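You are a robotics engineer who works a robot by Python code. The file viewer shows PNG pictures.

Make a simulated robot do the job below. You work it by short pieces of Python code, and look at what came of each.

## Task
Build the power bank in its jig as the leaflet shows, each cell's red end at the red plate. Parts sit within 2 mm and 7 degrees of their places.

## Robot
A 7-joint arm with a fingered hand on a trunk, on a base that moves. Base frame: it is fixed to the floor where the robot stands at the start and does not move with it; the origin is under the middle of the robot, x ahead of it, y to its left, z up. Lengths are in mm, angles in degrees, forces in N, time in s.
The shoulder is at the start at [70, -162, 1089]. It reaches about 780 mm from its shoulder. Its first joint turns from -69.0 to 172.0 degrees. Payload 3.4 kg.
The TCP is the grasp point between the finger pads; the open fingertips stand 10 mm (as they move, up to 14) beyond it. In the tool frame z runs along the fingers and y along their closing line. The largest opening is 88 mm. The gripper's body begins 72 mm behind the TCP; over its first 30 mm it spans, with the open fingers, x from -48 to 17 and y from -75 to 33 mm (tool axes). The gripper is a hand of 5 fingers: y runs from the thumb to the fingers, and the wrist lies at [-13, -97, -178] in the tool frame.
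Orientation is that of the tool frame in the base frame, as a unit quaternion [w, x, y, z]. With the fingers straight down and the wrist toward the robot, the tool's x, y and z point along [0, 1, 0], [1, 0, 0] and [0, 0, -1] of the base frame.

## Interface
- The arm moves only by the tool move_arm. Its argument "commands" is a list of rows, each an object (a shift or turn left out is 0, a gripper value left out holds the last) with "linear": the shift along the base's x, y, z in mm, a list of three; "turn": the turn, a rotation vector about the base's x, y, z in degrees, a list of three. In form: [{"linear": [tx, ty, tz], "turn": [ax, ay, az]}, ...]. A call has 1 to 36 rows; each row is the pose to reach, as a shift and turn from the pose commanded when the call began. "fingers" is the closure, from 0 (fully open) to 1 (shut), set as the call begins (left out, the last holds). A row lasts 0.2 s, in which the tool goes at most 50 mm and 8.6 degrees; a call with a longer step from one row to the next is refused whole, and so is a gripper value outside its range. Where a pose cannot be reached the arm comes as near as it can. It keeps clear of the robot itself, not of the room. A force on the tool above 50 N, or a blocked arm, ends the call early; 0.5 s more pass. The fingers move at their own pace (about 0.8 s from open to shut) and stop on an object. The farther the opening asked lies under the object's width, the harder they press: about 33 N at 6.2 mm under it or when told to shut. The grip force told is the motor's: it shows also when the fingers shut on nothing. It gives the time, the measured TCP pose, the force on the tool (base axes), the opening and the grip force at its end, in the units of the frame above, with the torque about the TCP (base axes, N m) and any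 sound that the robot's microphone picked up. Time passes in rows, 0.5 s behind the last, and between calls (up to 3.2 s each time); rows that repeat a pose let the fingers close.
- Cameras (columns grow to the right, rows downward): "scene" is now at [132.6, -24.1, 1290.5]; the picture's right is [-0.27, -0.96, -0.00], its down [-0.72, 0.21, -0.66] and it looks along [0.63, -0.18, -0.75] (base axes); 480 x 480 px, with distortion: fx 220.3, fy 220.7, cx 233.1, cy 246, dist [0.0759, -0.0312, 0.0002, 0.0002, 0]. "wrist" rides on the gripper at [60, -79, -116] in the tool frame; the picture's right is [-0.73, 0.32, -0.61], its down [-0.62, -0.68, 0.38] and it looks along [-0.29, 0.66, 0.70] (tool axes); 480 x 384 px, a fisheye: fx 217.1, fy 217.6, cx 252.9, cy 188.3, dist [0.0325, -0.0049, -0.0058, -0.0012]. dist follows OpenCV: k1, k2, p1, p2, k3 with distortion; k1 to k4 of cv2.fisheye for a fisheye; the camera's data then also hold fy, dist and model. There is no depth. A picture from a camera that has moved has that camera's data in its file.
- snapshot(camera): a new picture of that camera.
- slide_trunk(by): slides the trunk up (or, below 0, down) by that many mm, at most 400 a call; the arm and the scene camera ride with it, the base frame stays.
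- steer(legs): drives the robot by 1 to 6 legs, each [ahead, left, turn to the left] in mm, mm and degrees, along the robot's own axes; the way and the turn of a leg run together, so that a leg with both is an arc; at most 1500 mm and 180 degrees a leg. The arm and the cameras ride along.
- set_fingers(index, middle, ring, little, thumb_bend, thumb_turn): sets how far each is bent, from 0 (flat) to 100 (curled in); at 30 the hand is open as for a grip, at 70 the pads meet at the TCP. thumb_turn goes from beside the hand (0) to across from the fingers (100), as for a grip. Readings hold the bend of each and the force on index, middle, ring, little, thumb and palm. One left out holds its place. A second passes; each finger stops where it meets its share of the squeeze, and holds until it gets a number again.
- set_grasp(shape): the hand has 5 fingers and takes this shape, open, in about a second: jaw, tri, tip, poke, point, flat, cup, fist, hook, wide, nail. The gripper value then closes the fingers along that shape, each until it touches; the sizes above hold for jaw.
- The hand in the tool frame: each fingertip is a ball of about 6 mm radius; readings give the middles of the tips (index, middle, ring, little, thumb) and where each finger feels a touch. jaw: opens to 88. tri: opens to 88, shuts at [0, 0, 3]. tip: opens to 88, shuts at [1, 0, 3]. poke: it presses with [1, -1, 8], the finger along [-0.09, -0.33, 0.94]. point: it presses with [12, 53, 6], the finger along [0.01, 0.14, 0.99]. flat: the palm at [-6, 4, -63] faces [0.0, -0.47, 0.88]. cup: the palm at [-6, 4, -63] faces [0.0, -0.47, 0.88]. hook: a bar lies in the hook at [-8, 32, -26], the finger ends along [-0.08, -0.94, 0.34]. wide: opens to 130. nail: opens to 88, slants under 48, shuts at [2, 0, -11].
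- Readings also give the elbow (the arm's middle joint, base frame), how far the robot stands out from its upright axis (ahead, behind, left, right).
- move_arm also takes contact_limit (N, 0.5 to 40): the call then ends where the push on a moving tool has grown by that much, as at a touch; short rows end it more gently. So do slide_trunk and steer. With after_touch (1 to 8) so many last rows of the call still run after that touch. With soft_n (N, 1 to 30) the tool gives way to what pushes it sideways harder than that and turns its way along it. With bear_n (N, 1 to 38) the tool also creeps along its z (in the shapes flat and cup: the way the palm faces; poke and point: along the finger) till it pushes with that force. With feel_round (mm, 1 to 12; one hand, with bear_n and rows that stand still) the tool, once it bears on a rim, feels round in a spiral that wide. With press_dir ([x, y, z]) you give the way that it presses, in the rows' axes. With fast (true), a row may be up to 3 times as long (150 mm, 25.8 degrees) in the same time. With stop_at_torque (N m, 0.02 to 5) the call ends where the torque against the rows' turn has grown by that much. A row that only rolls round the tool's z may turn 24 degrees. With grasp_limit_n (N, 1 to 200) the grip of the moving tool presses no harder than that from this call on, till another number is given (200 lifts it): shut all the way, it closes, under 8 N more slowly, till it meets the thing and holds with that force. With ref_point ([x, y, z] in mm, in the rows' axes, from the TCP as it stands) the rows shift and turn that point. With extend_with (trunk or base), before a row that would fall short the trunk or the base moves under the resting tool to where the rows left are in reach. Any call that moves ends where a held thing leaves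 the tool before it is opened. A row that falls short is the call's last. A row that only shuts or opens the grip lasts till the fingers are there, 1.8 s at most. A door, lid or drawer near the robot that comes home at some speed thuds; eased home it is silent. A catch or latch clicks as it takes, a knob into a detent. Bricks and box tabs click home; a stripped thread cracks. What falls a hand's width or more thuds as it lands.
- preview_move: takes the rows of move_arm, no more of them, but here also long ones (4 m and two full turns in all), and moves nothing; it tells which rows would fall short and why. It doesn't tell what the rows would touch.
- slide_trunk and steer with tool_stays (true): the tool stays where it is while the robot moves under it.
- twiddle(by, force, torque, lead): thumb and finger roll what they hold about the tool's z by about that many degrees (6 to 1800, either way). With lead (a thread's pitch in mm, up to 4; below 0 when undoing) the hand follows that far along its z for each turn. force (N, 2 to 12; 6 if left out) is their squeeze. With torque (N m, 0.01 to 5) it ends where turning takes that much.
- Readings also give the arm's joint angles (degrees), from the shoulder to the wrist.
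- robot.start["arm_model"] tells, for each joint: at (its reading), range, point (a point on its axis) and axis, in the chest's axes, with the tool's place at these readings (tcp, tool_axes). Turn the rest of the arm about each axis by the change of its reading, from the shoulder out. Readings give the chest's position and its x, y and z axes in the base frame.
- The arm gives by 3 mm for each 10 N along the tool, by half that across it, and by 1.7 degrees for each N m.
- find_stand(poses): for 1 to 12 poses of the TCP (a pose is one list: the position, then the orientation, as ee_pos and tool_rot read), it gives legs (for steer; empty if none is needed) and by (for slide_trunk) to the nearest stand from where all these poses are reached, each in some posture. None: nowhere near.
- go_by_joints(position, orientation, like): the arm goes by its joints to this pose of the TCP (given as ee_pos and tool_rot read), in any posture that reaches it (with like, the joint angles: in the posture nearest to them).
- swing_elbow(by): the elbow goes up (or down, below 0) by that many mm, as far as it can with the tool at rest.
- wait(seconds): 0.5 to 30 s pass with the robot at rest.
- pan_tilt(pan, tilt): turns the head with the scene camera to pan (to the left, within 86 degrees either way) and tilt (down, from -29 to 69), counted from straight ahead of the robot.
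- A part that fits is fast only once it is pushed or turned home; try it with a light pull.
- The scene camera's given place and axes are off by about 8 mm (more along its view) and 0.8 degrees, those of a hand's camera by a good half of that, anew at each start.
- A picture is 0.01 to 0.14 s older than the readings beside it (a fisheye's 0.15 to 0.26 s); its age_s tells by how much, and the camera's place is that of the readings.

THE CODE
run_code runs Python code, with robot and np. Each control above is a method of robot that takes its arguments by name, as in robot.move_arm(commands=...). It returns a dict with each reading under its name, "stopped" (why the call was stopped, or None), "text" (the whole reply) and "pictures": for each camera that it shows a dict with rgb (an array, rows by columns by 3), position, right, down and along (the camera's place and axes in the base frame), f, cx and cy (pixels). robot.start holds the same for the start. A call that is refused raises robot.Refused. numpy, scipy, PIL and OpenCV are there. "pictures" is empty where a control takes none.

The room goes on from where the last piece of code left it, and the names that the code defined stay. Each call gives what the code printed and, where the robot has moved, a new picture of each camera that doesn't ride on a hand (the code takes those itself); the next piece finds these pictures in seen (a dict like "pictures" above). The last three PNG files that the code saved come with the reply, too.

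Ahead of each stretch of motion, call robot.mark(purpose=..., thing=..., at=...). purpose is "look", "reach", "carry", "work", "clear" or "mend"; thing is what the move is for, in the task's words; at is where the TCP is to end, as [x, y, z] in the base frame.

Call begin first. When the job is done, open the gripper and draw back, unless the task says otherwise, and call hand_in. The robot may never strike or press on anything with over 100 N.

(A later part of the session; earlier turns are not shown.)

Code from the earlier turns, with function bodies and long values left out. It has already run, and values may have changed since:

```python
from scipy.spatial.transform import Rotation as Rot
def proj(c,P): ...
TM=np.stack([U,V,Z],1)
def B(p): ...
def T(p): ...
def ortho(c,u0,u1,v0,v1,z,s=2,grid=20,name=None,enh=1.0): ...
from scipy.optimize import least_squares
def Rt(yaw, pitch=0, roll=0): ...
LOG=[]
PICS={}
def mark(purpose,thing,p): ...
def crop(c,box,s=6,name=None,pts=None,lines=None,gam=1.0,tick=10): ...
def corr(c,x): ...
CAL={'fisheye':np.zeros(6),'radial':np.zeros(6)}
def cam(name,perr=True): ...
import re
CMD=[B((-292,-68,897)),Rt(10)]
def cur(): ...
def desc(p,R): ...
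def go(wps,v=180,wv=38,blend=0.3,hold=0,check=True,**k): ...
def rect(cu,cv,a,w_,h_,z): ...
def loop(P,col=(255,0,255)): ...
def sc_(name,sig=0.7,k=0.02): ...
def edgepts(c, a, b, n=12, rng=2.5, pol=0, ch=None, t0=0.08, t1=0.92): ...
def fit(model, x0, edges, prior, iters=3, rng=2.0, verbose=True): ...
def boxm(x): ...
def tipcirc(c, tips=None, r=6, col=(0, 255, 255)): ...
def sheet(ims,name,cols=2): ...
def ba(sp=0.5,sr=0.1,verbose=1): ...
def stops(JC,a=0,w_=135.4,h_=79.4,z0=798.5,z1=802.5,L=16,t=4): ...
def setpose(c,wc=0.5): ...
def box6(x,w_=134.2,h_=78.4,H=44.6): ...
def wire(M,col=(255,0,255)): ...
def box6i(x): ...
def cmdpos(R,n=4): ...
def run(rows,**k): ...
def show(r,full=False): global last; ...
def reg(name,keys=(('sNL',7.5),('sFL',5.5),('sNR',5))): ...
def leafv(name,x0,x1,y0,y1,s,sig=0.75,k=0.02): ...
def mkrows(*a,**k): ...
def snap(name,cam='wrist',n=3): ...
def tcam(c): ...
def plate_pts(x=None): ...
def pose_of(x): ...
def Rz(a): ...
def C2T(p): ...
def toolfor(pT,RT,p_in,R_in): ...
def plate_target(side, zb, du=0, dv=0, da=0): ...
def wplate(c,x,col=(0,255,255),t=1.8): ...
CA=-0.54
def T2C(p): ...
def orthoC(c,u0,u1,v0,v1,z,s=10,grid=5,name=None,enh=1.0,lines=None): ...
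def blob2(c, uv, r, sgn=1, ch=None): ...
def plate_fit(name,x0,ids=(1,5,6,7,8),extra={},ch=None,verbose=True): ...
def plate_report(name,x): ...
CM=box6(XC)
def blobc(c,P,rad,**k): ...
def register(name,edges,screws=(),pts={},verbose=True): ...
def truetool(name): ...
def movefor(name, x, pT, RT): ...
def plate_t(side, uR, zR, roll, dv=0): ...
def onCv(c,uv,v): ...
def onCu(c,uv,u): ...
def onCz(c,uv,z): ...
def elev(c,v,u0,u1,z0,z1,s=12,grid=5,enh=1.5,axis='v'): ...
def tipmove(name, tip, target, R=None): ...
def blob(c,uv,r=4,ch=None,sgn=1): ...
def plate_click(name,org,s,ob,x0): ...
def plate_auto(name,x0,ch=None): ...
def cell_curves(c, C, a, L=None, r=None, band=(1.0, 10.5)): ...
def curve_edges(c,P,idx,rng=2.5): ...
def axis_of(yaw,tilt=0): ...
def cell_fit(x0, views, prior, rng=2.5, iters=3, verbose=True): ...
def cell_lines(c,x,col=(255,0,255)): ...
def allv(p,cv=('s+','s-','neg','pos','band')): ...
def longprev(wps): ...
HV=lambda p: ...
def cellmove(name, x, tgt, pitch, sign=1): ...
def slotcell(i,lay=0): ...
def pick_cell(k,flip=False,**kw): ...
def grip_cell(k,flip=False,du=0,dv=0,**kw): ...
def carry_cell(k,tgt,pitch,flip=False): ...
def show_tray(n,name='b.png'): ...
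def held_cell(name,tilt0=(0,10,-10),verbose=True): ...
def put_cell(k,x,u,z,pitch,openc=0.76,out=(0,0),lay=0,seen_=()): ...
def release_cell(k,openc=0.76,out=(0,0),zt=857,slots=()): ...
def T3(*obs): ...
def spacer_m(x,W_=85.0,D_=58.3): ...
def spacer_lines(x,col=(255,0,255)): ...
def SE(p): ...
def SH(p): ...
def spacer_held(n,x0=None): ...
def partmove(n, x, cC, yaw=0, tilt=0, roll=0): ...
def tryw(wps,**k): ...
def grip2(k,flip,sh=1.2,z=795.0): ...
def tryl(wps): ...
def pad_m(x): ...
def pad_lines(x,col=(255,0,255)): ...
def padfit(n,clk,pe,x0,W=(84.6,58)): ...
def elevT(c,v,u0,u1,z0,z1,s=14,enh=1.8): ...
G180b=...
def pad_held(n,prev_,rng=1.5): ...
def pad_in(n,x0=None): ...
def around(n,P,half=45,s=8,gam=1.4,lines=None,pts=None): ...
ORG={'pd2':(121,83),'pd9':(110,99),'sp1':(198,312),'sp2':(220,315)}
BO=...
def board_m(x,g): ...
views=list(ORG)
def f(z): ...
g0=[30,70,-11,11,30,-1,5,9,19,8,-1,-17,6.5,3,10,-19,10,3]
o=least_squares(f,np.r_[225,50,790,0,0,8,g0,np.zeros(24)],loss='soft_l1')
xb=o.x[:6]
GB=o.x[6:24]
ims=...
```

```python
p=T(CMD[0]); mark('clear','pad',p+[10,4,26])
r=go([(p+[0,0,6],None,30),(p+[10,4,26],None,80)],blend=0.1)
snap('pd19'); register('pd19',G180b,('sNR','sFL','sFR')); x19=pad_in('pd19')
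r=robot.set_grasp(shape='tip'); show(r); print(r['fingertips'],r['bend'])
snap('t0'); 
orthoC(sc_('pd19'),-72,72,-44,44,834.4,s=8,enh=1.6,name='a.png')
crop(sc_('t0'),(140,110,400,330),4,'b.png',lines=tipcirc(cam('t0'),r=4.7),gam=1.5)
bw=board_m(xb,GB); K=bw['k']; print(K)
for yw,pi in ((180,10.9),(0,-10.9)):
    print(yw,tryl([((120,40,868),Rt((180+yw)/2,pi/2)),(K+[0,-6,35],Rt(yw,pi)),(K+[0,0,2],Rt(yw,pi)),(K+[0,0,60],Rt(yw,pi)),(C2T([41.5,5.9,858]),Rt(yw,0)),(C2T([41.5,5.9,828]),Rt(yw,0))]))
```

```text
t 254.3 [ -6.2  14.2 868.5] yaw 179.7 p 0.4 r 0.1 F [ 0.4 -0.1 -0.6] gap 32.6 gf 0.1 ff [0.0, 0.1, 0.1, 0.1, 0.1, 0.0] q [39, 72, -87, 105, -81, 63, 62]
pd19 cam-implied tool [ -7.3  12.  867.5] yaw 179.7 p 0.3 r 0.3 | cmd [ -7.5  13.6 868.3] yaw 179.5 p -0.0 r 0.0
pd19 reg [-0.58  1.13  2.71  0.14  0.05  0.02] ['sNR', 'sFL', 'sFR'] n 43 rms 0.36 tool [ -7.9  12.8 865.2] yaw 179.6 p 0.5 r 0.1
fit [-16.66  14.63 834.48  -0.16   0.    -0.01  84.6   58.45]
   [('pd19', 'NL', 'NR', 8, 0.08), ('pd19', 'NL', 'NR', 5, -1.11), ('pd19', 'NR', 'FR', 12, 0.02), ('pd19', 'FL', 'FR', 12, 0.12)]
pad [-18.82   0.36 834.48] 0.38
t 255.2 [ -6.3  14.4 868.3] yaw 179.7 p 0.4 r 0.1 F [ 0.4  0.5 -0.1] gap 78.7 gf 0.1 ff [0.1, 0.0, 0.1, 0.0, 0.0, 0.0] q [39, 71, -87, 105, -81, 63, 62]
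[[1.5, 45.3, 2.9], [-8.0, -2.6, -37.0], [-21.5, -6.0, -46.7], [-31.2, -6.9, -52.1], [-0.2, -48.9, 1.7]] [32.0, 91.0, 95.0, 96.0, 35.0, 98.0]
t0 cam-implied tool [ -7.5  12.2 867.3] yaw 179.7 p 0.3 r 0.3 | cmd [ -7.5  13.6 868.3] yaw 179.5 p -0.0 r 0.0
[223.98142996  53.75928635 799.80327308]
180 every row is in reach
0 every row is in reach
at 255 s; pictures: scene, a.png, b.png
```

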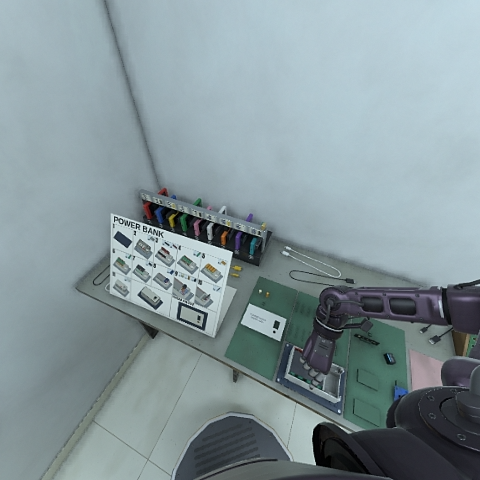

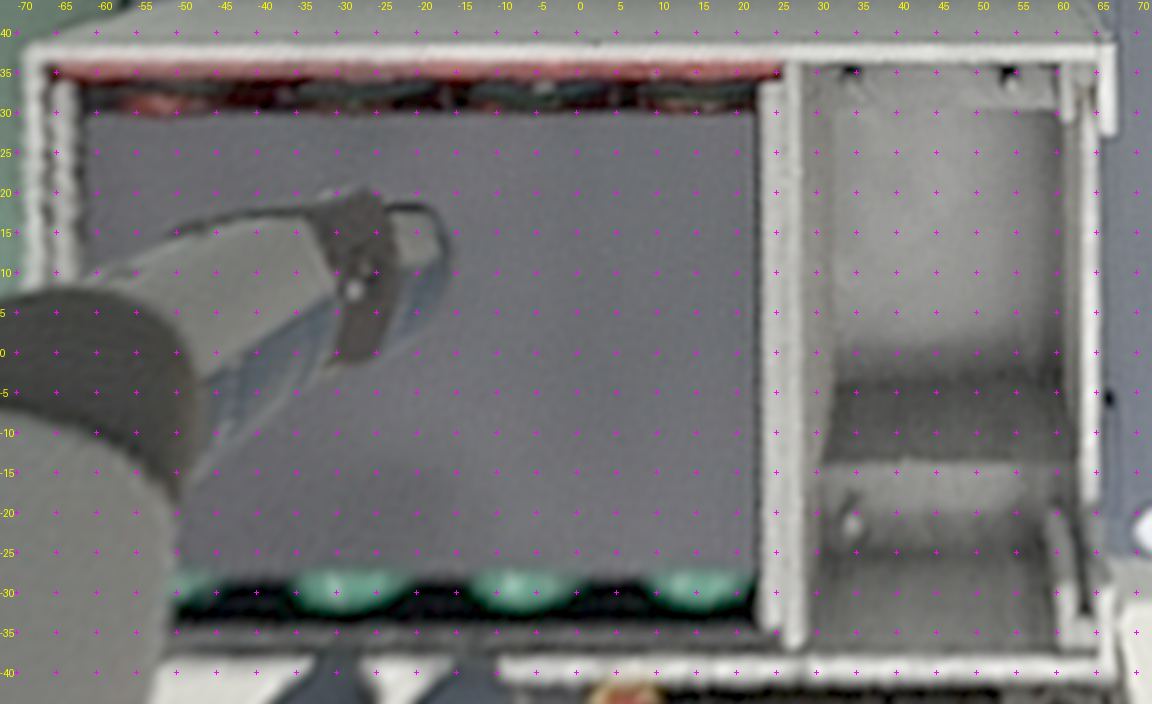

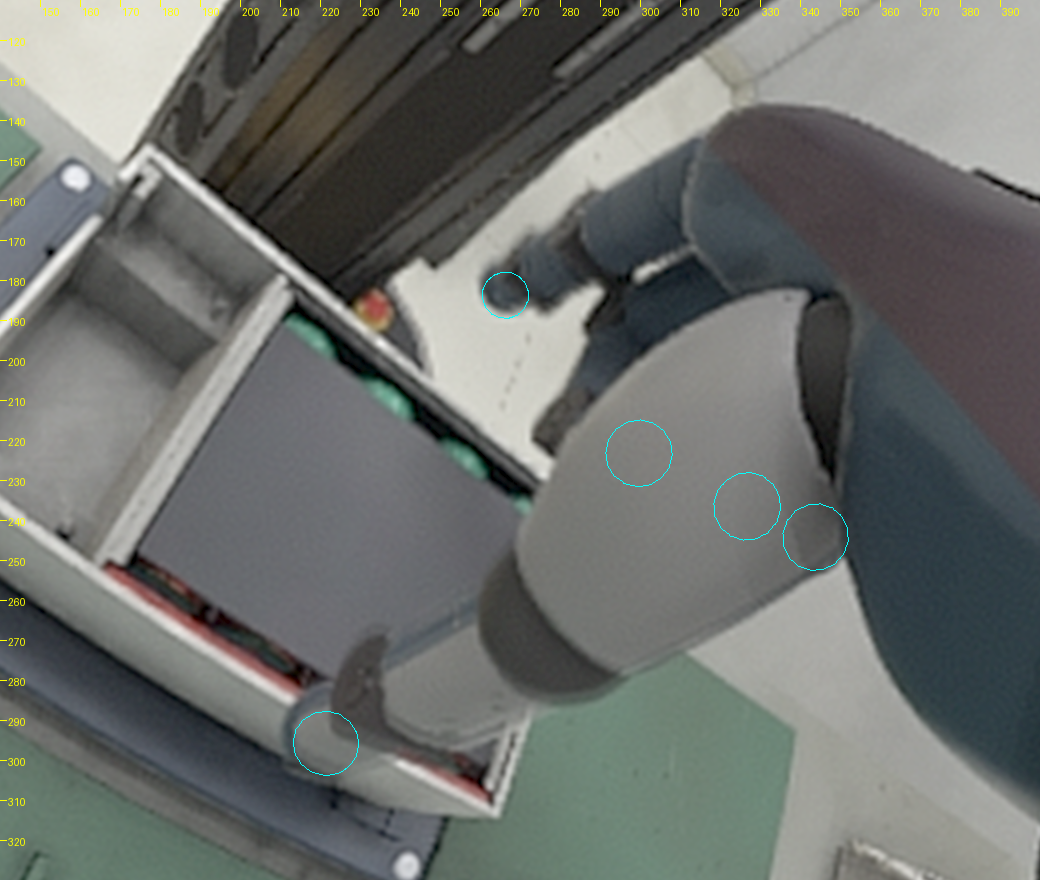

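```python
Rb=Rt(180.1,10.9); nb=T(-Rb[:,2]+B([0,0,0])); print(nb)
tg=K+nb*2.3+[-0.7,0,0]; mark('reach','board',tg)
r=go([((120,36,866),Rt(180,6)),(tg+nb*42+[-6,0,0],Rb),(tg+nb*20,None,80)],v=170,wv=30,blend=0.3,fingers=0.74,grasp_limit_n=5)
print(r['fingertips'])
snap('b1')
def board_lines(x,col=(255,0,255)):
    M=board_m(x,GB); L=[]
    for p in ('','k','w','f'): L+=loop([M[p+k] for k in ('NL','NR','FR','FL')],col)
    return L
crop(sc_('b1'),(160,140,310,310),6,'a.png',lines=board_lines(xb)+tipcirc(cam('b1'),r=4.7),gam=1.4)
```

```text
[ 0.00033003 -0.18909515  0.98195871]
t 257.8 [223.9  50.  821.2] yaw 179.9 p 11.3 r 0.3 F [-0.2 -0.5 -0.1] gap 22.7 gf 0.0 ff [0.0, 0.0, 0.0, 0.0, 0.0, 0.0] q [20, 85, -95, 84, -63, 39, 16]
[[1.8, 16.9, 3.3], [-6.9, -3.7, -40.4], [-21.5, -6.0, -46.7], [-29.5, -7.0, -51.9], [0.0, -18.3, 3.1]]
b1 cam-implied tool [224.   48.6 821. ] yaw 179.9 p 11.2 r 0.3 | cmd [223.3  49.5 821.7] yaw -179.9 p 10.9 r -0.0
at 258 s; pictures: scene, a.png
```

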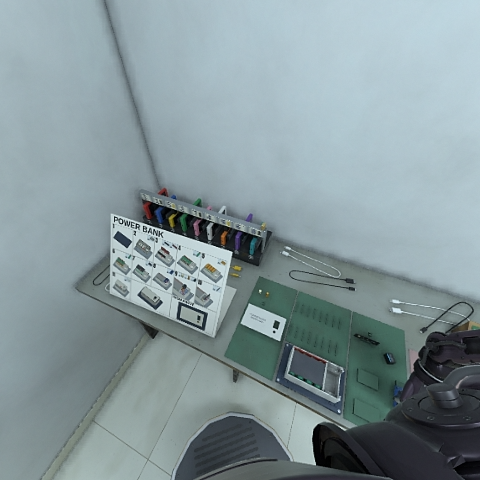

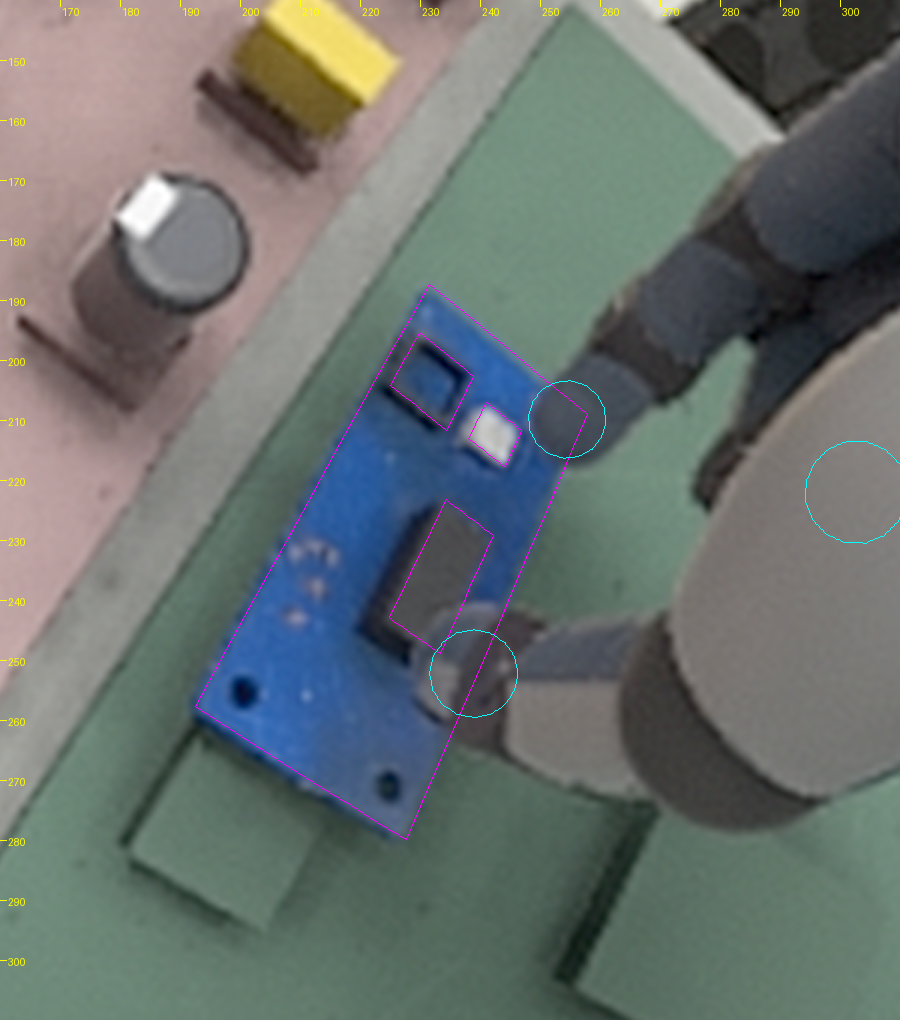

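```python
BL=(-1,0,1)
def board_fit(n,x0,prior=(2,2,1.5,3,3,3),rng=2.0,extra=(),verbose=True,skip=()):
    ed=[(n,'NR','FR',dict(ch=BL,t0=0.35,t1=0.95,n=14)),(n,'NL','NR',dict(ch=BL,t0=0.45,t1=0.92,n=6)),(n,'FL','FR',dict(ch=(0,0,1),n=8)),(n,'NL','FL',dict(ch=BL,t0=0.85,t1=0.97,n=4)),
        (n,'wNR','wFR',dict(t0=.3,t1=.7,n=3,rng=1.2)),(n,'wNL','wNR',dict(t0=.3,t1=.7,n=3,rng=1.2)),(n,'wFL','wFR',dict(t0=.3,t1=.7,n=3,rng=1.2)),(n,'kbNR','kbFR',dict(ch=BL,t0=.2,t1=.8,n=5,rng=1.2))]+list(extra)
    ed=[e for i,e in enumerate(ed) if i not in skip]
    x=fit(lambda x:board_m(x,GB),x0,ed,prior,rng=rng,verbose=verbose)
    pw,Rw=truetool(n); M=board_m(x,GB); Rq=Rw.T@TM@Rot.from_euler('ZYX',x[3:6],degrees=True).as_matrix()
    if verbose: print('block top in tool',(Rw.T@(B(M['k'])-pw)).round(2),'board axes in tool',Rot.from_matrix(np.diag([1,-1,-1])@Rq).as_euler('ZYX',degrees=True).round(1),'case',T2C(x[:3]).round(2),'yaw',round(x[3]-CA,2))
    return x
xb1=board_fit('b1',xb)
crop(sc_('b1'),(180,175,280,290),9,'a.png',lines=board_lines(xb1),pts=[board_m(xb1,GB)[k] for k in ('hFL','hFR','hNL')],gam=1.4)
```

```text
fit [226.61  49.89 791.29   0.32  -0.73  10.94]
   [('b1', 'NR', 'FR', 14, 0.1), ('b1', 'NL', 'NR', 6, 0.05), ('b1', 'FL', 'FR', 8, -0.0), ('b1', 'NL', 'FL', 4, 0.1), ('b1', 'wNR', 'wFR', 3, -0.3), ('b1', 'wNL', 'wNR', 3, 0.0), ('b1', 'wFL', 'wFR', 3, -0.3), ('b1', 'kbNR', 'kbFR', 5, -0.2)]
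block top in tool [ 0.42 -0.56 21.88] board axes in tool [ 0.5 -0.3 -0.3] case [224.11  37.91 791.29] yaw 0.86
at 258 s; pictures: a.png
```

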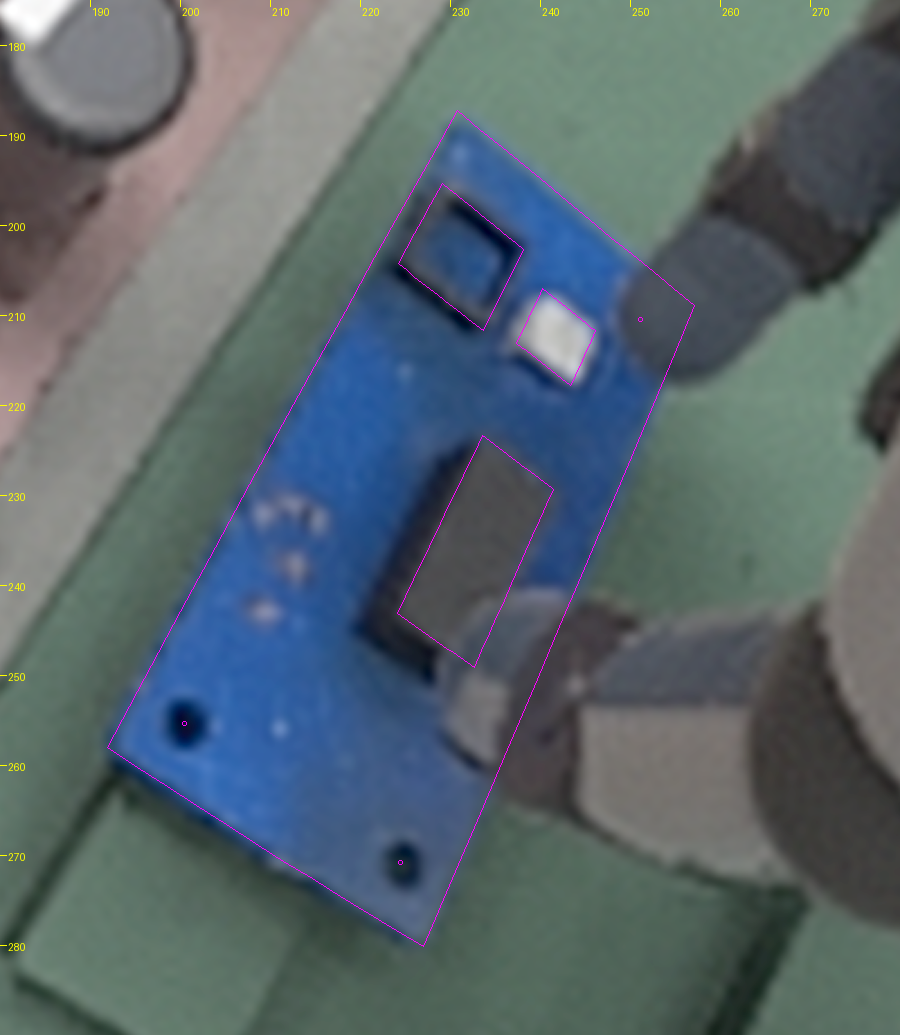

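```python
p=T(CMD[0])
r=go([(p-nb*15+[-0.2,0,0],None)],v=50)
r=go([(p-nb*20.6+[-0.3,0,0],None)],v=12,contact_limit=2)
snap('b2'); xb2=board_fit('b2',xb1,skip=(1,4,5,6))
crop(sc_('b2'),(180,165,290,290),8,'a.png',lines=board_lines(xb2)+tipcirc(cam('b2'),r=4.7),gam=1.4)
```

```text
t 259.0 [224.5  51.9 807.1] yaw 179.9 p 11.3 r 0.3 F [ 0.8 -0.8 -0.2] gap 22.7 gf 0.1 ff [0.0, 0.0, 0.0, 0.1, 0.0, 0.0] q [20, 82, -95, 80, -61, 39, 14]
t 260.6 [224.2  52.9 803.7] yaw 179.9 p 11.3 r 0.3 F [-0.3 -1.5 -0.7] gap 23.3 gf 0.1 ff [0.2, 0.0, 0.0, 0.0, 0.0, 0.1] q [20, 82, -95, 79, -60, 39, 13]
    stopped in row 4: the force on the tool changed by as much as was asked; the commanded pose now lies on the row's line, as far along as the tool got
    cmd [223.   53.3 802.4] yaw -179.9 p 10.9 r -0.0
b2 cam-implied tool [223.7  50.5 802.8] yaw 179.8 p 11.1 r 0.3 | cmd [223.   53.3 802.4] yaw -179.9 p 10.9 r -0.0
fit [225.75  51.58 791.67  -1.13  -0.85  13.07]
   [('b2', 'NR', 'FR', 14, 0.03), ('b2', 'FL', 'FR', 7, -0.05), ('b2', 'NL', 'FL', 3, 0.11), ('b2', 'kbNR', 'kbFR', 5, -0.13)]
block top in tool [-0.31 -3.06  3.52] board axes in tool [-0.9 -0.7  1.9] case [223.23  39.59 791.67] yaw -0.59
at 261 s; pictures: scene, a.png
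```

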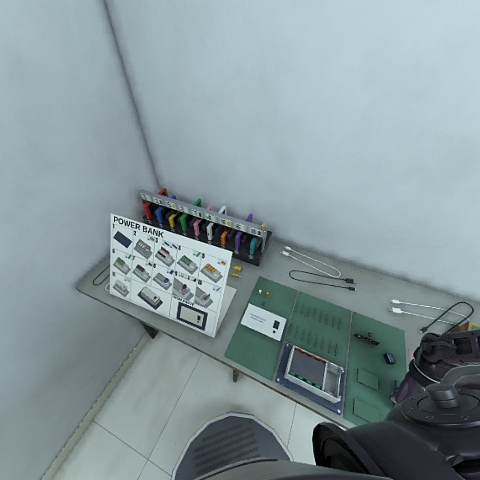

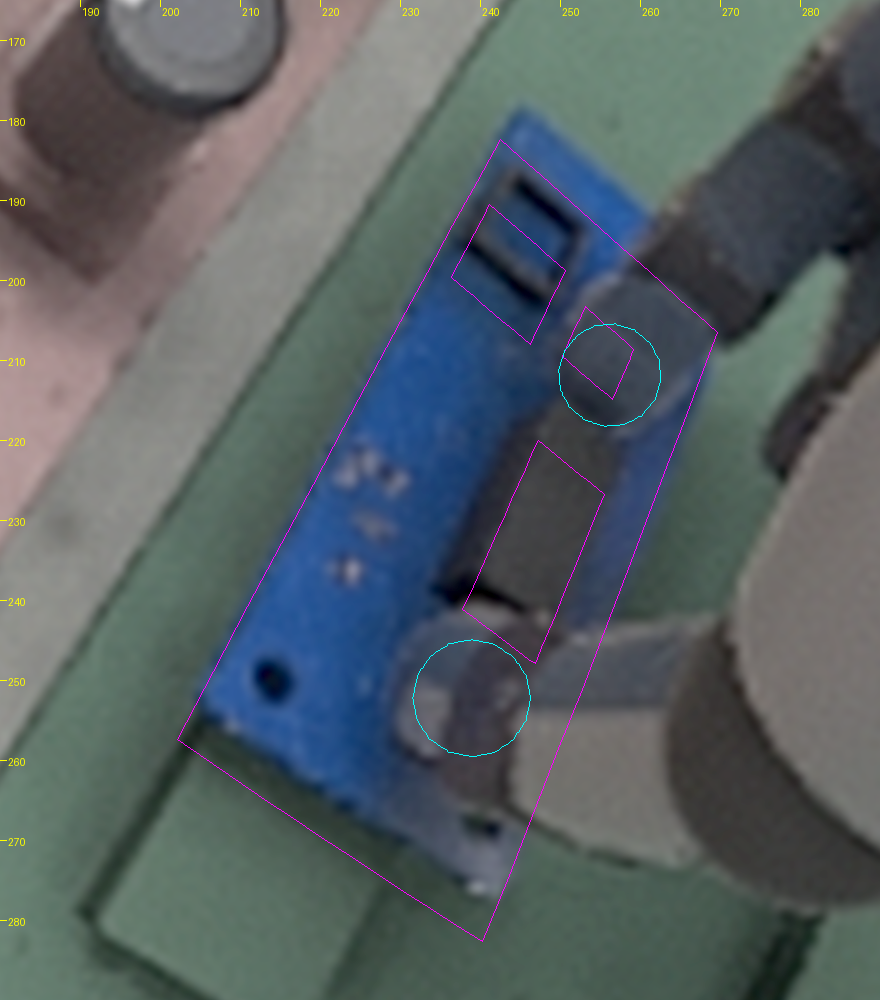

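```python
def clickfit(n,model,x0,clk,org,s,prior):
    c=cam(n)
    def f(x):
        M=model(x); return np.concatenate([(proj(c,B(M[k]))[0]-(np.array(org)+np.array(q)/s))/0.5 for k,q in clk.items()]+[(x-x0)/np.array(prior)])
    o=least_squares(f,x0); print('clickfit',o.x.round(2),'max res px',(np.abs(o.fun[:2*len(clk)]).max()*.5).round(2)); return o.x
bm=lambda x:board_m(x,GB)
x=clickfit('b2',bm,xb1,{'hFR':(272,680),'NR':(522,102),'FR':(196,705),'fNR':(508,163),'fNL':(588,232),'fFR':(468,228),'hFL':(483,825),'kbFR':(432,592)},(180,165),8,[5,5,1.5,3,2,3])
xb2=board_fit('b2',x,skip=(4,5,6),rng=1.3,prior=(1,1,1,1,1,1)); print(desc(*truetool('b2')))
crop(sc_('b2'),(180,165,290,300),8,'a.png',lines=board_lines(xb2)+tipcirc(cam('b2'),r=4.7),gam=1.4)
sheet([ortho(sc_(n),200,250,60,115,797,s=8,grid=5,enh=1.5) for n in ('b1','b2')],'b.png')
```

```text
clickfit [226.62  48.2  793.73  -0.27  -0.3   11.5 ] max res px 1.21
fit [226.33  47.89 792.7   -0.51  -0.9   11.17]
   [('b2', 'NR', 'FR', 14, 0.12), ('b2', 'NL', 'NR', 6, -0.02), ('b2', 'FL', 'FR', 8, 0.06), ('b2', 'NL', 'FL', 2, -0.13), ('b2', 'kbNR', 'kbFR', 5, -0.29)]
block top in tool [0.23 0.13 1.99] board axes in tool [-0.3 -0.6 -0. ] case [223.85  35.9  792.7 ] yaw 0.03
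[223.9  51.9 803.2] yaw 179.9 p 11.2 r 0.3
at 261 s; pictures: a.png, b.png
```

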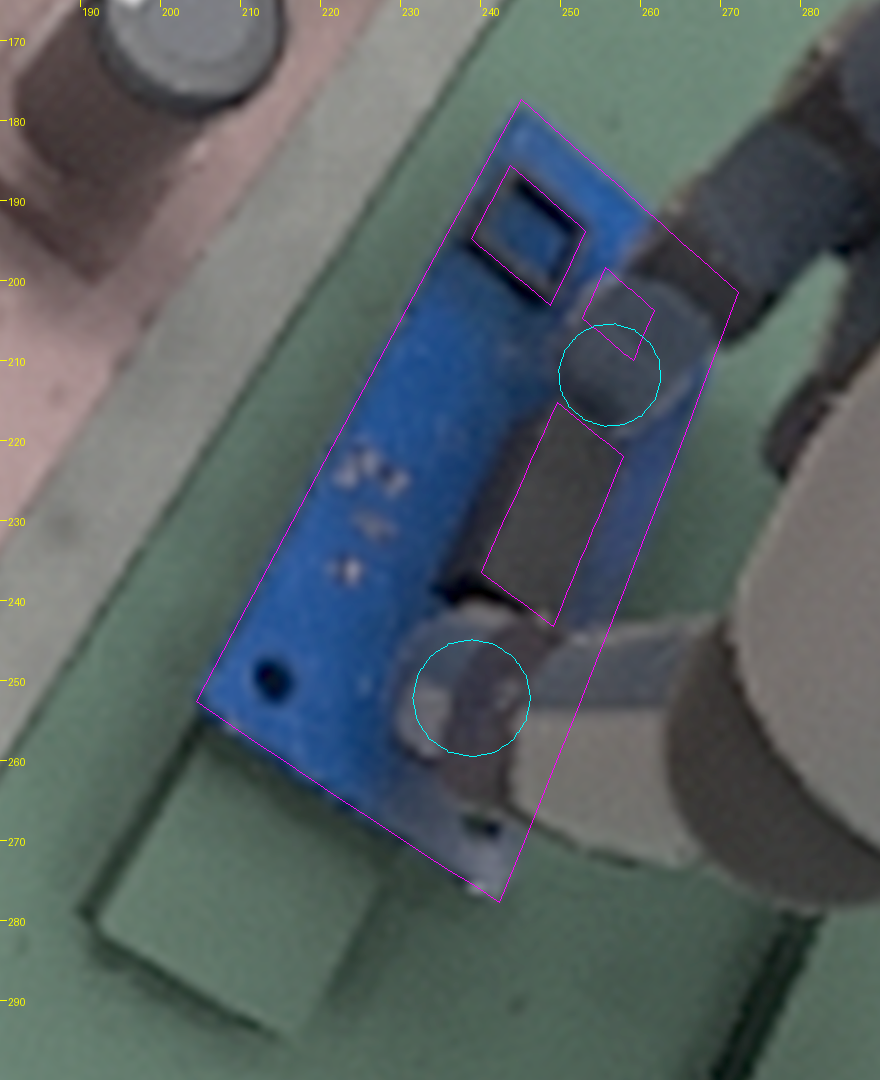

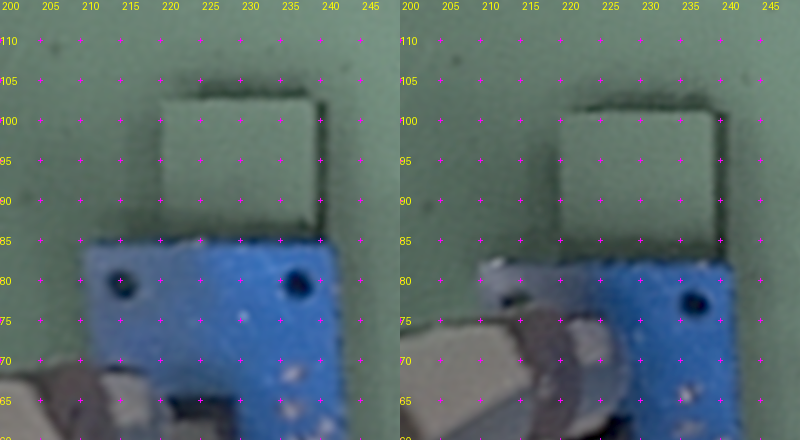

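```python
p=T(CMD[0])
r=go([(p-nb*0.6,None)],v=5,hold=4,fingers=0.92,grasp_limit_n=5)
print(r['fingertips'])
snap('b3'); xb3=board_fit('b3',xb2,skip=(4,5,6),rng=2.0,prior=(1.5,1.5,1,3,3,3)); print(desc(*truetool('b3')))
crop(sc_('b3'),(180,165,290,300),8,'a.png',lines=board_lines(xb3)+tipcirc(cam('b3'),r=4.7),gam=1.4)
```

```text
t 262.6 [223.6  53.6 803.1] yaw 179.9 p 11.2 r 0.3 F [ 0.2 -0.2  1.5] gap 14.7 gf 5.1 ff [5.7, 0.1, 0.1, 0.0, 5.1, 0.0] q [20, 82, -95, 79, -60, 39, 13]
    mean force: [-0.27, -0.74, 1.69]
    touch: [[0.5, 11.1, 5.0], -, -, -, [1.2, -10.3, 3.0]]
[[0.8, 13.3, 3.8], [-6.2, -2.6, -47.9], [-20.7, -5.5, -52.6], [-29.9, -5.7, -57.0], [0.6, -14.9, 3.2]]
b3 cam-implied tool [223.   52.  802.4] yaw 179.8 p 11.3 r 0.3 | cmd [223.   53.4 801.8] yaw -179.9 p 10.9 r -0.0
fit [226.24  49.23 792.33  -0.49  -0.75  11.11]
   [('b3', 'NR', 'FR', 14, 0.1), ('b3', 'NL', 'NR', 6, 0.02), ('b3', 'FL', 'FR', 8, -0.04), ('b3', 'NL', 'FL', 4, 0.03), ('b3', 'kbNR', 'kbFR', 5, -0.21)]
block top in tool [ 0.79 -0.25  1.93] board axes in tool [-0.3 -0.5 -0.1] case [223.75  37.24 792.33] yaw 0.05
[223.3  52.9 802.7] yaw 179.9 p 11.2 r 0.3
at 263 s; pictures: scene, a.png
```

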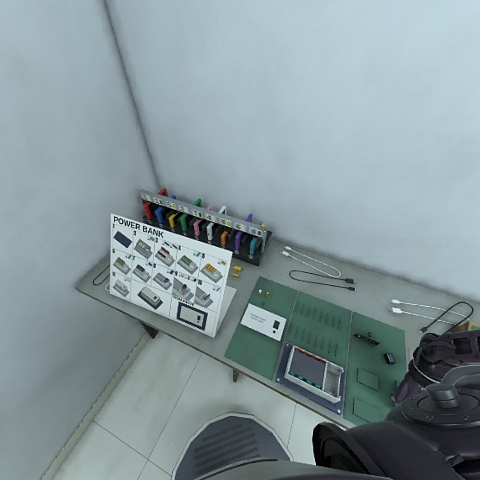

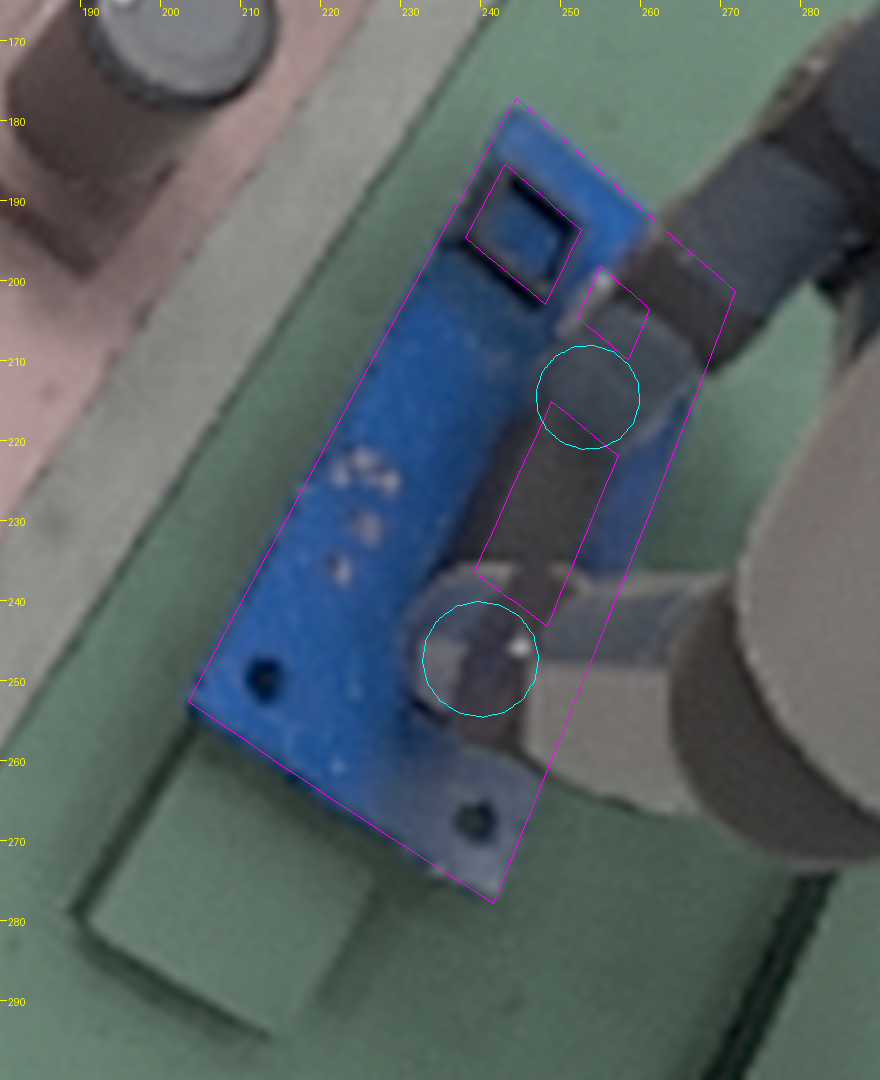

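```python
def inhand(n,x):
    pw,Rw=truetool(n); return Rw.T@(B(x[:3])-pw),Rw.T@TM@Rot.from_euler('ZYX',x[3:6],degrees=True).as_matrix()
def fromhand(n,h):
    pw,Rw=truetool(n); return np.r_[T(pw+Rw@h[0]),Rot.from_matrix(TM.T@Rw@h[1]).as_euler('ZYX',degrees=True)]
HB=inhand('b3',xb3)
p=T(CMD[0]); mark('carry','board',C2T([41,6,828]))
r=go([(p+nb*8,None,30),(p+[-3,-4,26],Rt(179.8,6),60)],blend=0.1,wv=20)
snap('b4'); xb4=board_fit('b4',fromhand('b4',HB),skip=(4,5,6),rng=2.5,prior=(1,1,1,3,4,3))
crop(sc_('b4'),(180,165,290,300),8,'a.png',lines=board_lines(xb4),gam=1.4)
```

```text
t 263.8 [221.1  50.  826.9] yaw -179.9 p 6.6 r 0.4 F [-0.   0.1 -0.2] gap 14.6 gf 4.6 ff [4.5, 0.0, 0.1, 0.0, 4.5, 0.0] q [22, 84, -94, 82, -61, 47, 14]
    touch: [[1.3, 10.8, 2.1], -, -, -, [1.3, -8.9, 2.7]]
b4 cam-implied tool [219.   48.3 827.5] yaw -179.9 p 6.5 r 0.6 | cmd [220.   49.4 827.8] yaw 179.8 p 6.0 r 0.0
fit [222.96  44.36 816.69  -0.09  -0.42   6.74]
   [('b4', 'NR', 'FR', 14, 0.05), ('b4', 'NL', 'NR', 6, 0.03), ('b4', 'FL', 'FR', 8, 0.01), ('b4', 'NL', 'FL', 4, -0.0), ('b4', 'kbNR', 'kbFR', 5, -0.11)]
block top in tool [0.68 0.2  2.32] board axes in tool [-0.2  0.1  0.2] case [220.51  32.34 816.69] yaw 0.45
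at 264 s; pictures: scene, a.png
```

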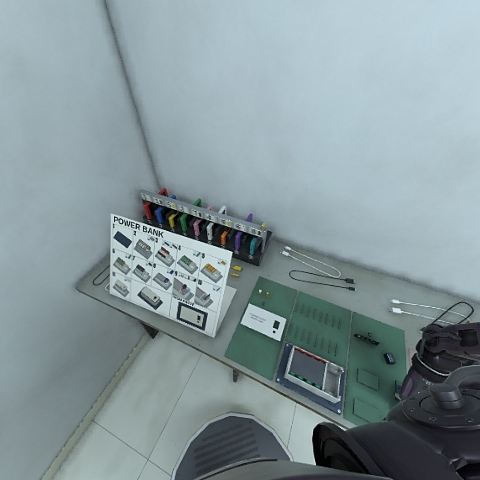

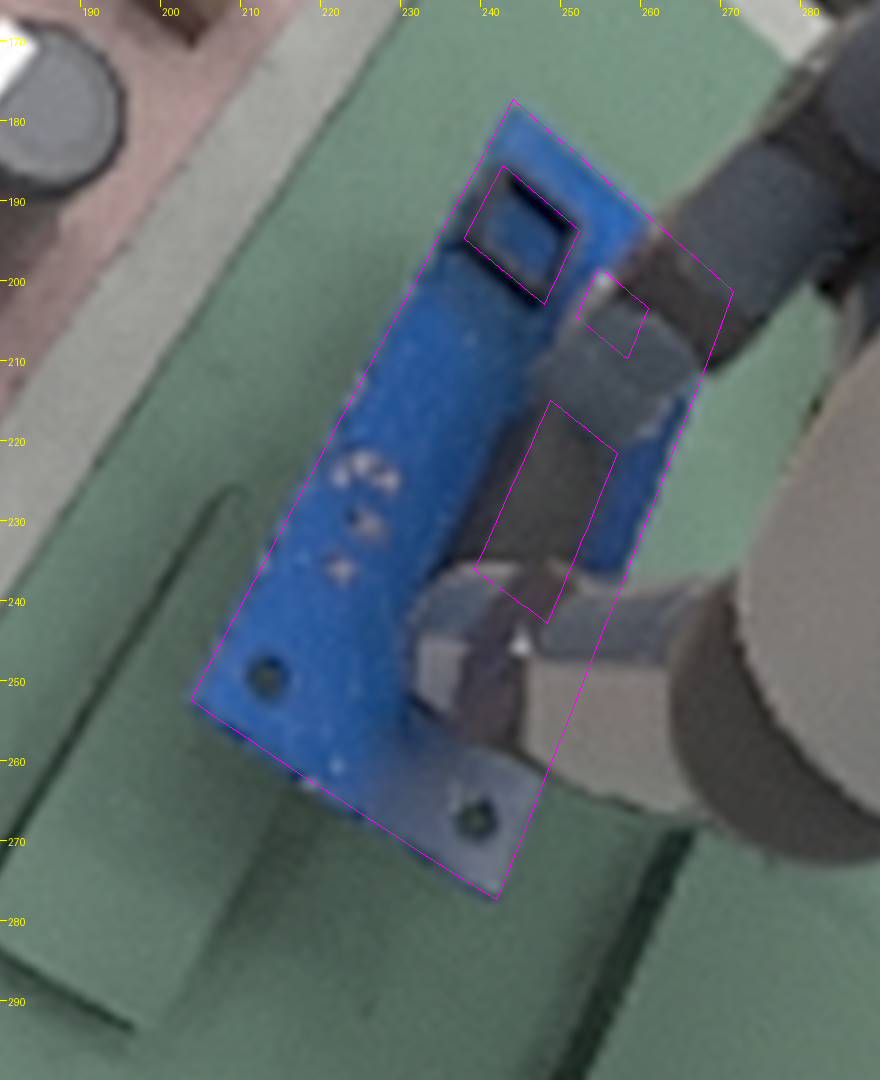

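```python
HB=inhand('b4',xb4); p=T(CMD[0])
wa=partmove('b4',xb4,[185,24,848],0,0,2)
wb=partmove('b4',xb4,[62,1,852],0,-7)
wc=partmove('b4',xb4,[44.8,0,843.5],0,-8)
r=go([(*wa,110),(*wb,140),(*wc,50)],v=140,wv=20,blend=0.3)
snap('b5')
G180c=[('tNL','tNR',dict(t0=0.88,t1=0.98,n=4)),('bFL','bFR',dict(t0=0.1,t1=0.9)),('bNR','bFR',dict(t0=0.15,t1=0.85)),('iFL','iFR',dict(t0=0.05,t1=0.45)),('tFL','bFL',dict(t0=0.1,t1=0.7,n=5)),('tFR','tNR',dict(t0=0.02,t1=0.1,n=3)),('tFR','tNR',dict(t0=0.9,t1=0.98,n=3))]
register('b5',G180c,('sNR','sFL','sFR'))
xb5=board_fit('b5',fromhand('b5',HB),skip=(4,5,6),rng=1.5,prior=(.6,.6,.6,1,1.5,1))
crop(sc_('b5'),(170,150,330,330),6,'a.png',lines=board_lines(xb5)+wire(CM,(0,255,255)),gam=1.4)
```

```text
t 266.5 [ 42.8  19.3 854.2] yaw 179.3 p -0.2 r 7.5 F [ 0.  -0.9  0.1] gap 14.6 gf 4.8 ff [4.5, 0.0, 0.0, 0.0, 4.5, 0.0] q [34, 72, -86, 100, -82, 67, 61]
    touch: [[0.8, 10.2, 2.4], -, -, -, [1.1, -9.0, 2.3]]
b5 cam-implied tool [ 42.4  19.5 854.5] yaw 179.3 p -0.2 r 7.7 | cmd [ 42.8  19.9 853.5] yaw 179.3 p -0.7 r 7.6
b5 reg [-0.12  0.5   0.3   0.03 -0.02 -0.13] ['sFL', 'sFR'] n 49 rms 0.45 tool [ 42.3  19.7 853.7] yaw 179.2 p -0.2 r 7.7
fit [ 46.32  13.75 844.19   0.14  -7.33  -1.77]
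   [('b5', 'NR', 'FR', 14, 0.0), ('b5', 'NL', 'NR', 6, -0.08), ('b5', 'FL', 'FR', 8, 0.05), ('b5', 'NL', 'FL', 4, -0.01), ('b5', 'kbNR', 'kbFR', 5, -0.17)]
block top in tool [ 0.66 -0.2   2.57] board axes in tool [ 0.9  0.3 -1.4] case [ 44.17   0.06 844.19] yaw 0.68
at 267 s; pictures: scene, a.png
```

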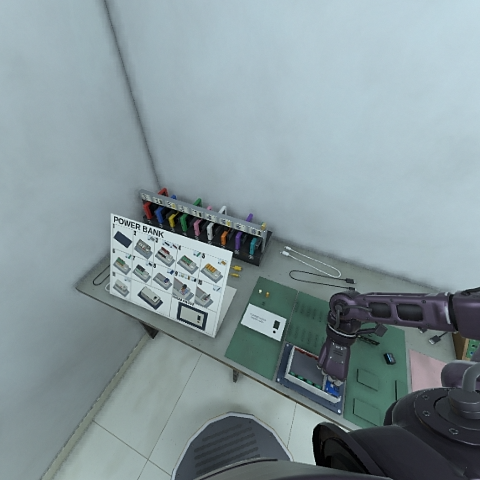

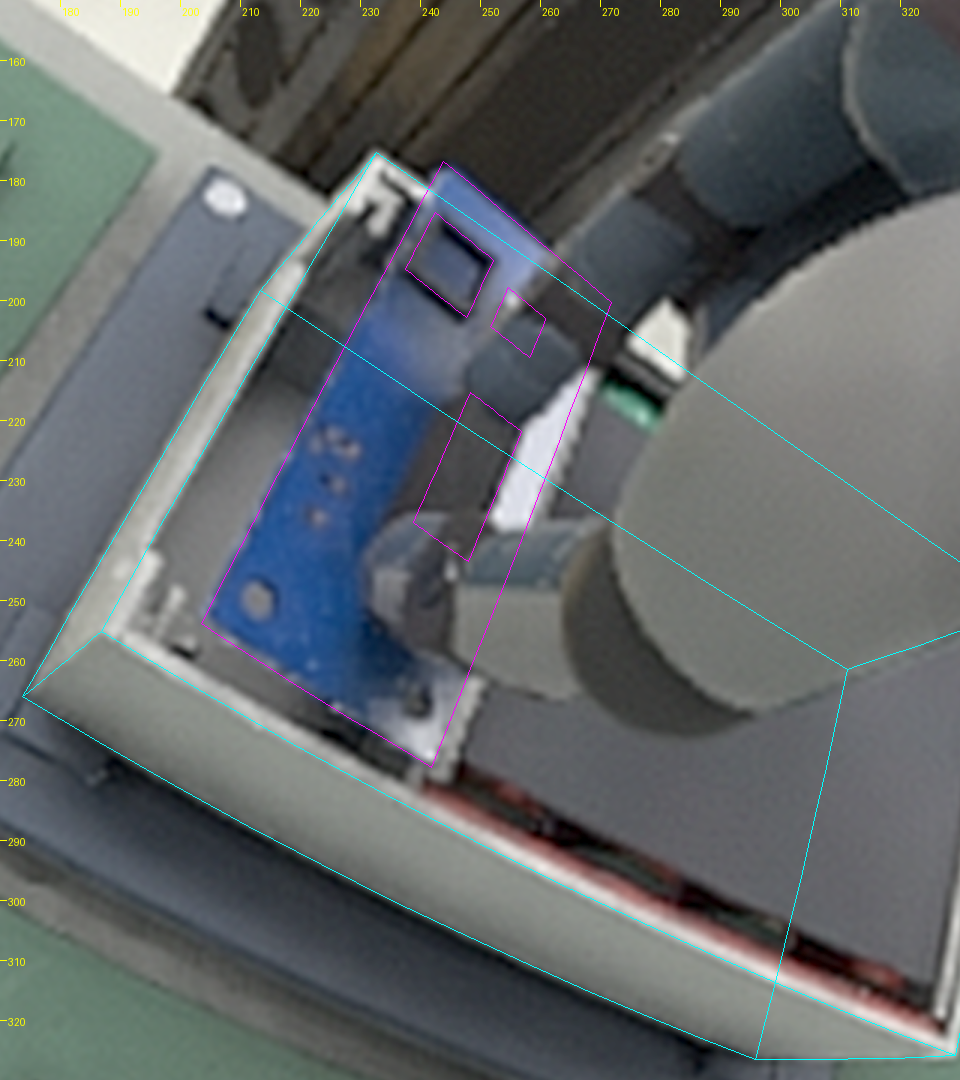

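```python
xh=fromhand('b5',HB); print(T2C(xh[:3]).round(2),(xh[3:]-[CA,0,0]).round(1))
xh=(xh*0.6+xb5*0.4)
w1=partmove('b5',xh,[45.0,0,837.2],0,-8)
r=go([w1],v=14,wv=10,contact_limit=2)
snap('b6'); register('b6',G180c,('sNR','sFL','sFR'))
xb6=board_fit('b6',fromhand('b6',HB),skip=(4,5,6),rng=1.5,prior=(.6,.6,.6,1,1.5,1))
xh=fromhand('b6',HB); print(T2C(xh[:3]).round(2),(xh[3:]-[CA,0,0]).round(1))
crop(sc_('b6'),(180,160,300,300),8,'a.png',lines=board_lines(xh),gam=1.4)
```

```text
[ 44.1   -0.15 844.26] [-0.4 -7.6  0. ]
t 268.1 [ 43.7  20.1 847.7] yaw 179.2 p 0.2 r 8.3 F [0.2 0.2 0. ] gap 15.4 gf 5.1 ff [5.5, 0.0, 0.0, 0.0, 5.4, 0.0] q [34, 71, -86, 99, -83, 66, 62]
    touch: [[0.9, 10.4, 2.6], -, -, -, [1.6, -9.2, 2.3]]
b6 cam-implied tool [ 43.2  19.  847.1] yaw 179.2 p 0.2 r 8.5 | cmd [ 43.5  19.9 846.5] yaw 179.3 p -0.0 r 8.1
b6 reg [-0.39  1.02  0.07  0.03  0.   -0.12] ['sFL', 'sFR'] n 51 rms 0.4 tool [ 43.3  20.5 846.6] yaw 179.1 p 0.2 r 8.5
fit [ 47.35  14.26 836.99  -0.4   -7.42   0.91]
   [('b6', 'NR', 'FR', 14, 0.01), ('b6', 'NL', 'NR', 6, 0.01), ('b6', 'FL', 'FR', 3, -0.11), ('b6', 'NL', 'FL', 4, 0.07), ('b6', 'kbNR', 'kbFR', 5, -0.3)]
block top in tool [0.77 0.43 2.37] board axes in tool [0.5 1.1 0.8] case [ 45.2    0.59 836.99] yaw 0.14
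[ 45.16   0.73 837.13] [-0.5 -8.4  0.5]
at 268 s; pictures: scene, a.png
```

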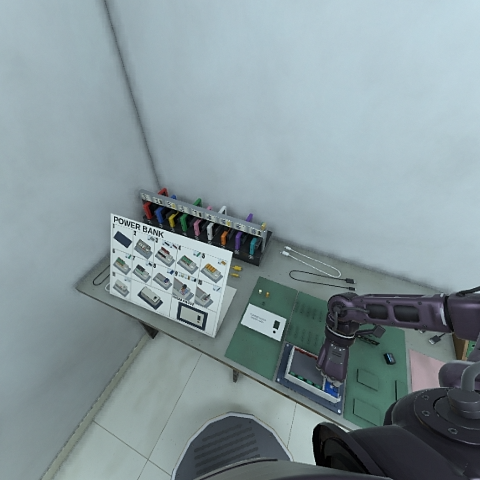

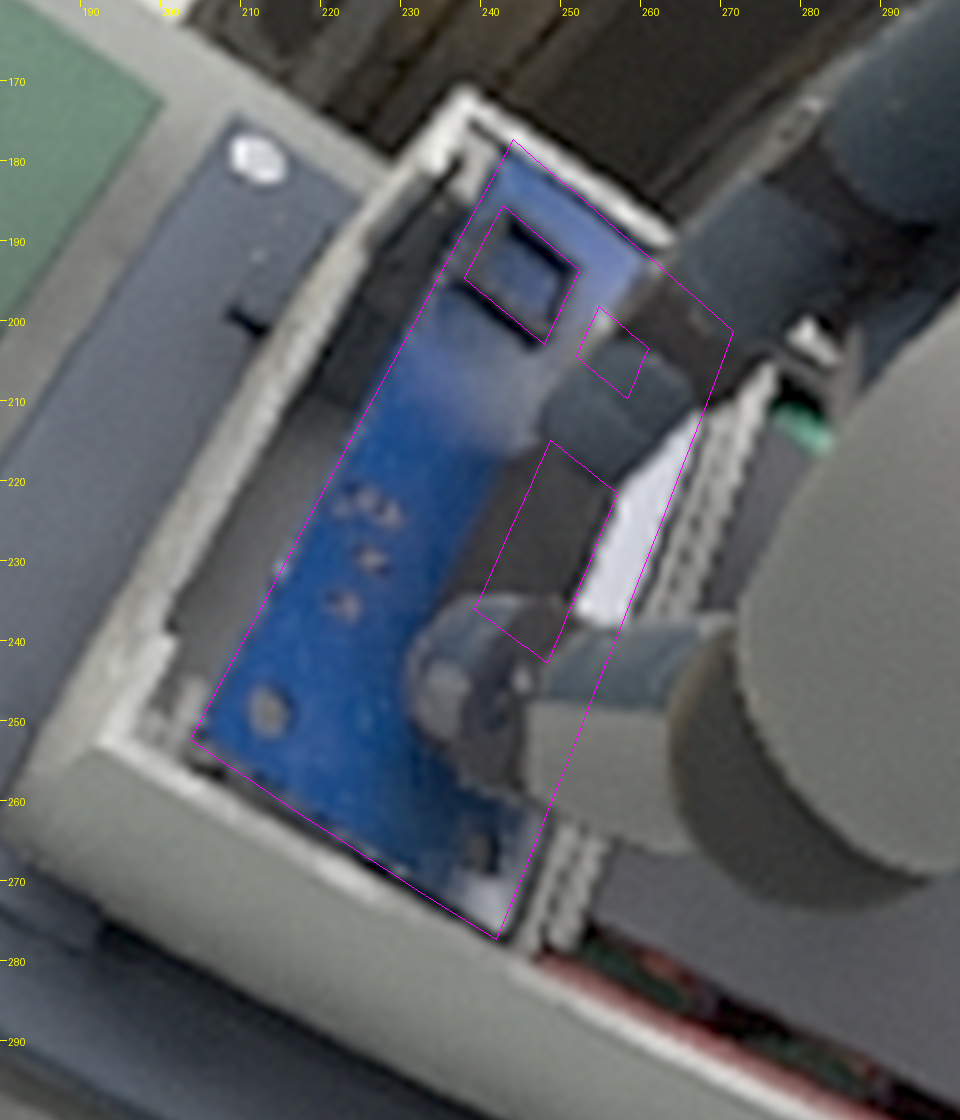

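```python
xh=(xh*0.6+xb6*0.4)
w1=partmove('b6',xh,[43.5,0.1,836.9],0,-8)
w2=partmove('b6',xh,[43.6,0,832],0,-6)
w3=partmove('b6',xh,[43.9,0,825],0,-1)
r=go([w1,w2,w3],v=14,wv=10,blend=0,contact_limit=2.5)
snap('b7'); register('b7',G180c,('sNR','sFL','sFR'))
xb7=board_fit('b7',fromhand('b7',HB),skip=(2,4,5,6),rng=1.5,prior=(.6,.6,.6,1,1.5,1))
xh=fromhand('b7',HB); print(T2C(xh[:3]).round(2),(xh[3:]-[CA,0,0]).round(1))
crop(sc_('b7'),(180,160,300,300),8,'a.png',lines=board_lines(xh),gam=1.4)
```

```text
t 269.5 [ 43.9  20.8 835.1] yaw 179.7 p -0.1 r 1.3 F [-1.   0.  -0.1] gap 15.3 gf 5.0 ff [5.0, 0.0, 0.0, 0.0, 5.1, 0.0] q [31, 72, -85, 97, -79, 61, 52]
    touch: [[1.1, 10.8, 3.0], -, -, -, [1.2, -9.2, 2.0]]
b7 cam-implied tool [ 43.6  18.9 836.4] yaw 179.7 p -0.2 r 1.4 | cmd [ 43.4  19.3 834.8] yaw 179.5 p -0.7 r 1.1
b7 reg [-0.09  0.19  0.37 -0.1   0.07 -0.47] ['sFL', 'sFR'] n 47 rms 0.49 tool [ 44.   19.7 835.1] yaw 179.5 p -0.3 r 1.7
fit [ 46.94  13.77 824.96  -0.81  -2.16   0.05]
   [('b7', 'NR', 'FR', 11, 0.1), ('b7', 'NL', 'NR', 6, 0.05), ('b7', 'NL', 'FL', 0, None), ('b7', 'kbNR', 'kbFR', 5, -0.1)]
block top in tool [0.58 0.05 2.62] board axes in tool [-0.3 -0.5  0.4] case [ 44.79   0.09 824.96] yaw -0.27
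[ 44.83  -0.07 825.25] [-0.2 -1.6 -0.1]
at 270 s; pictures: scene, a.png
```

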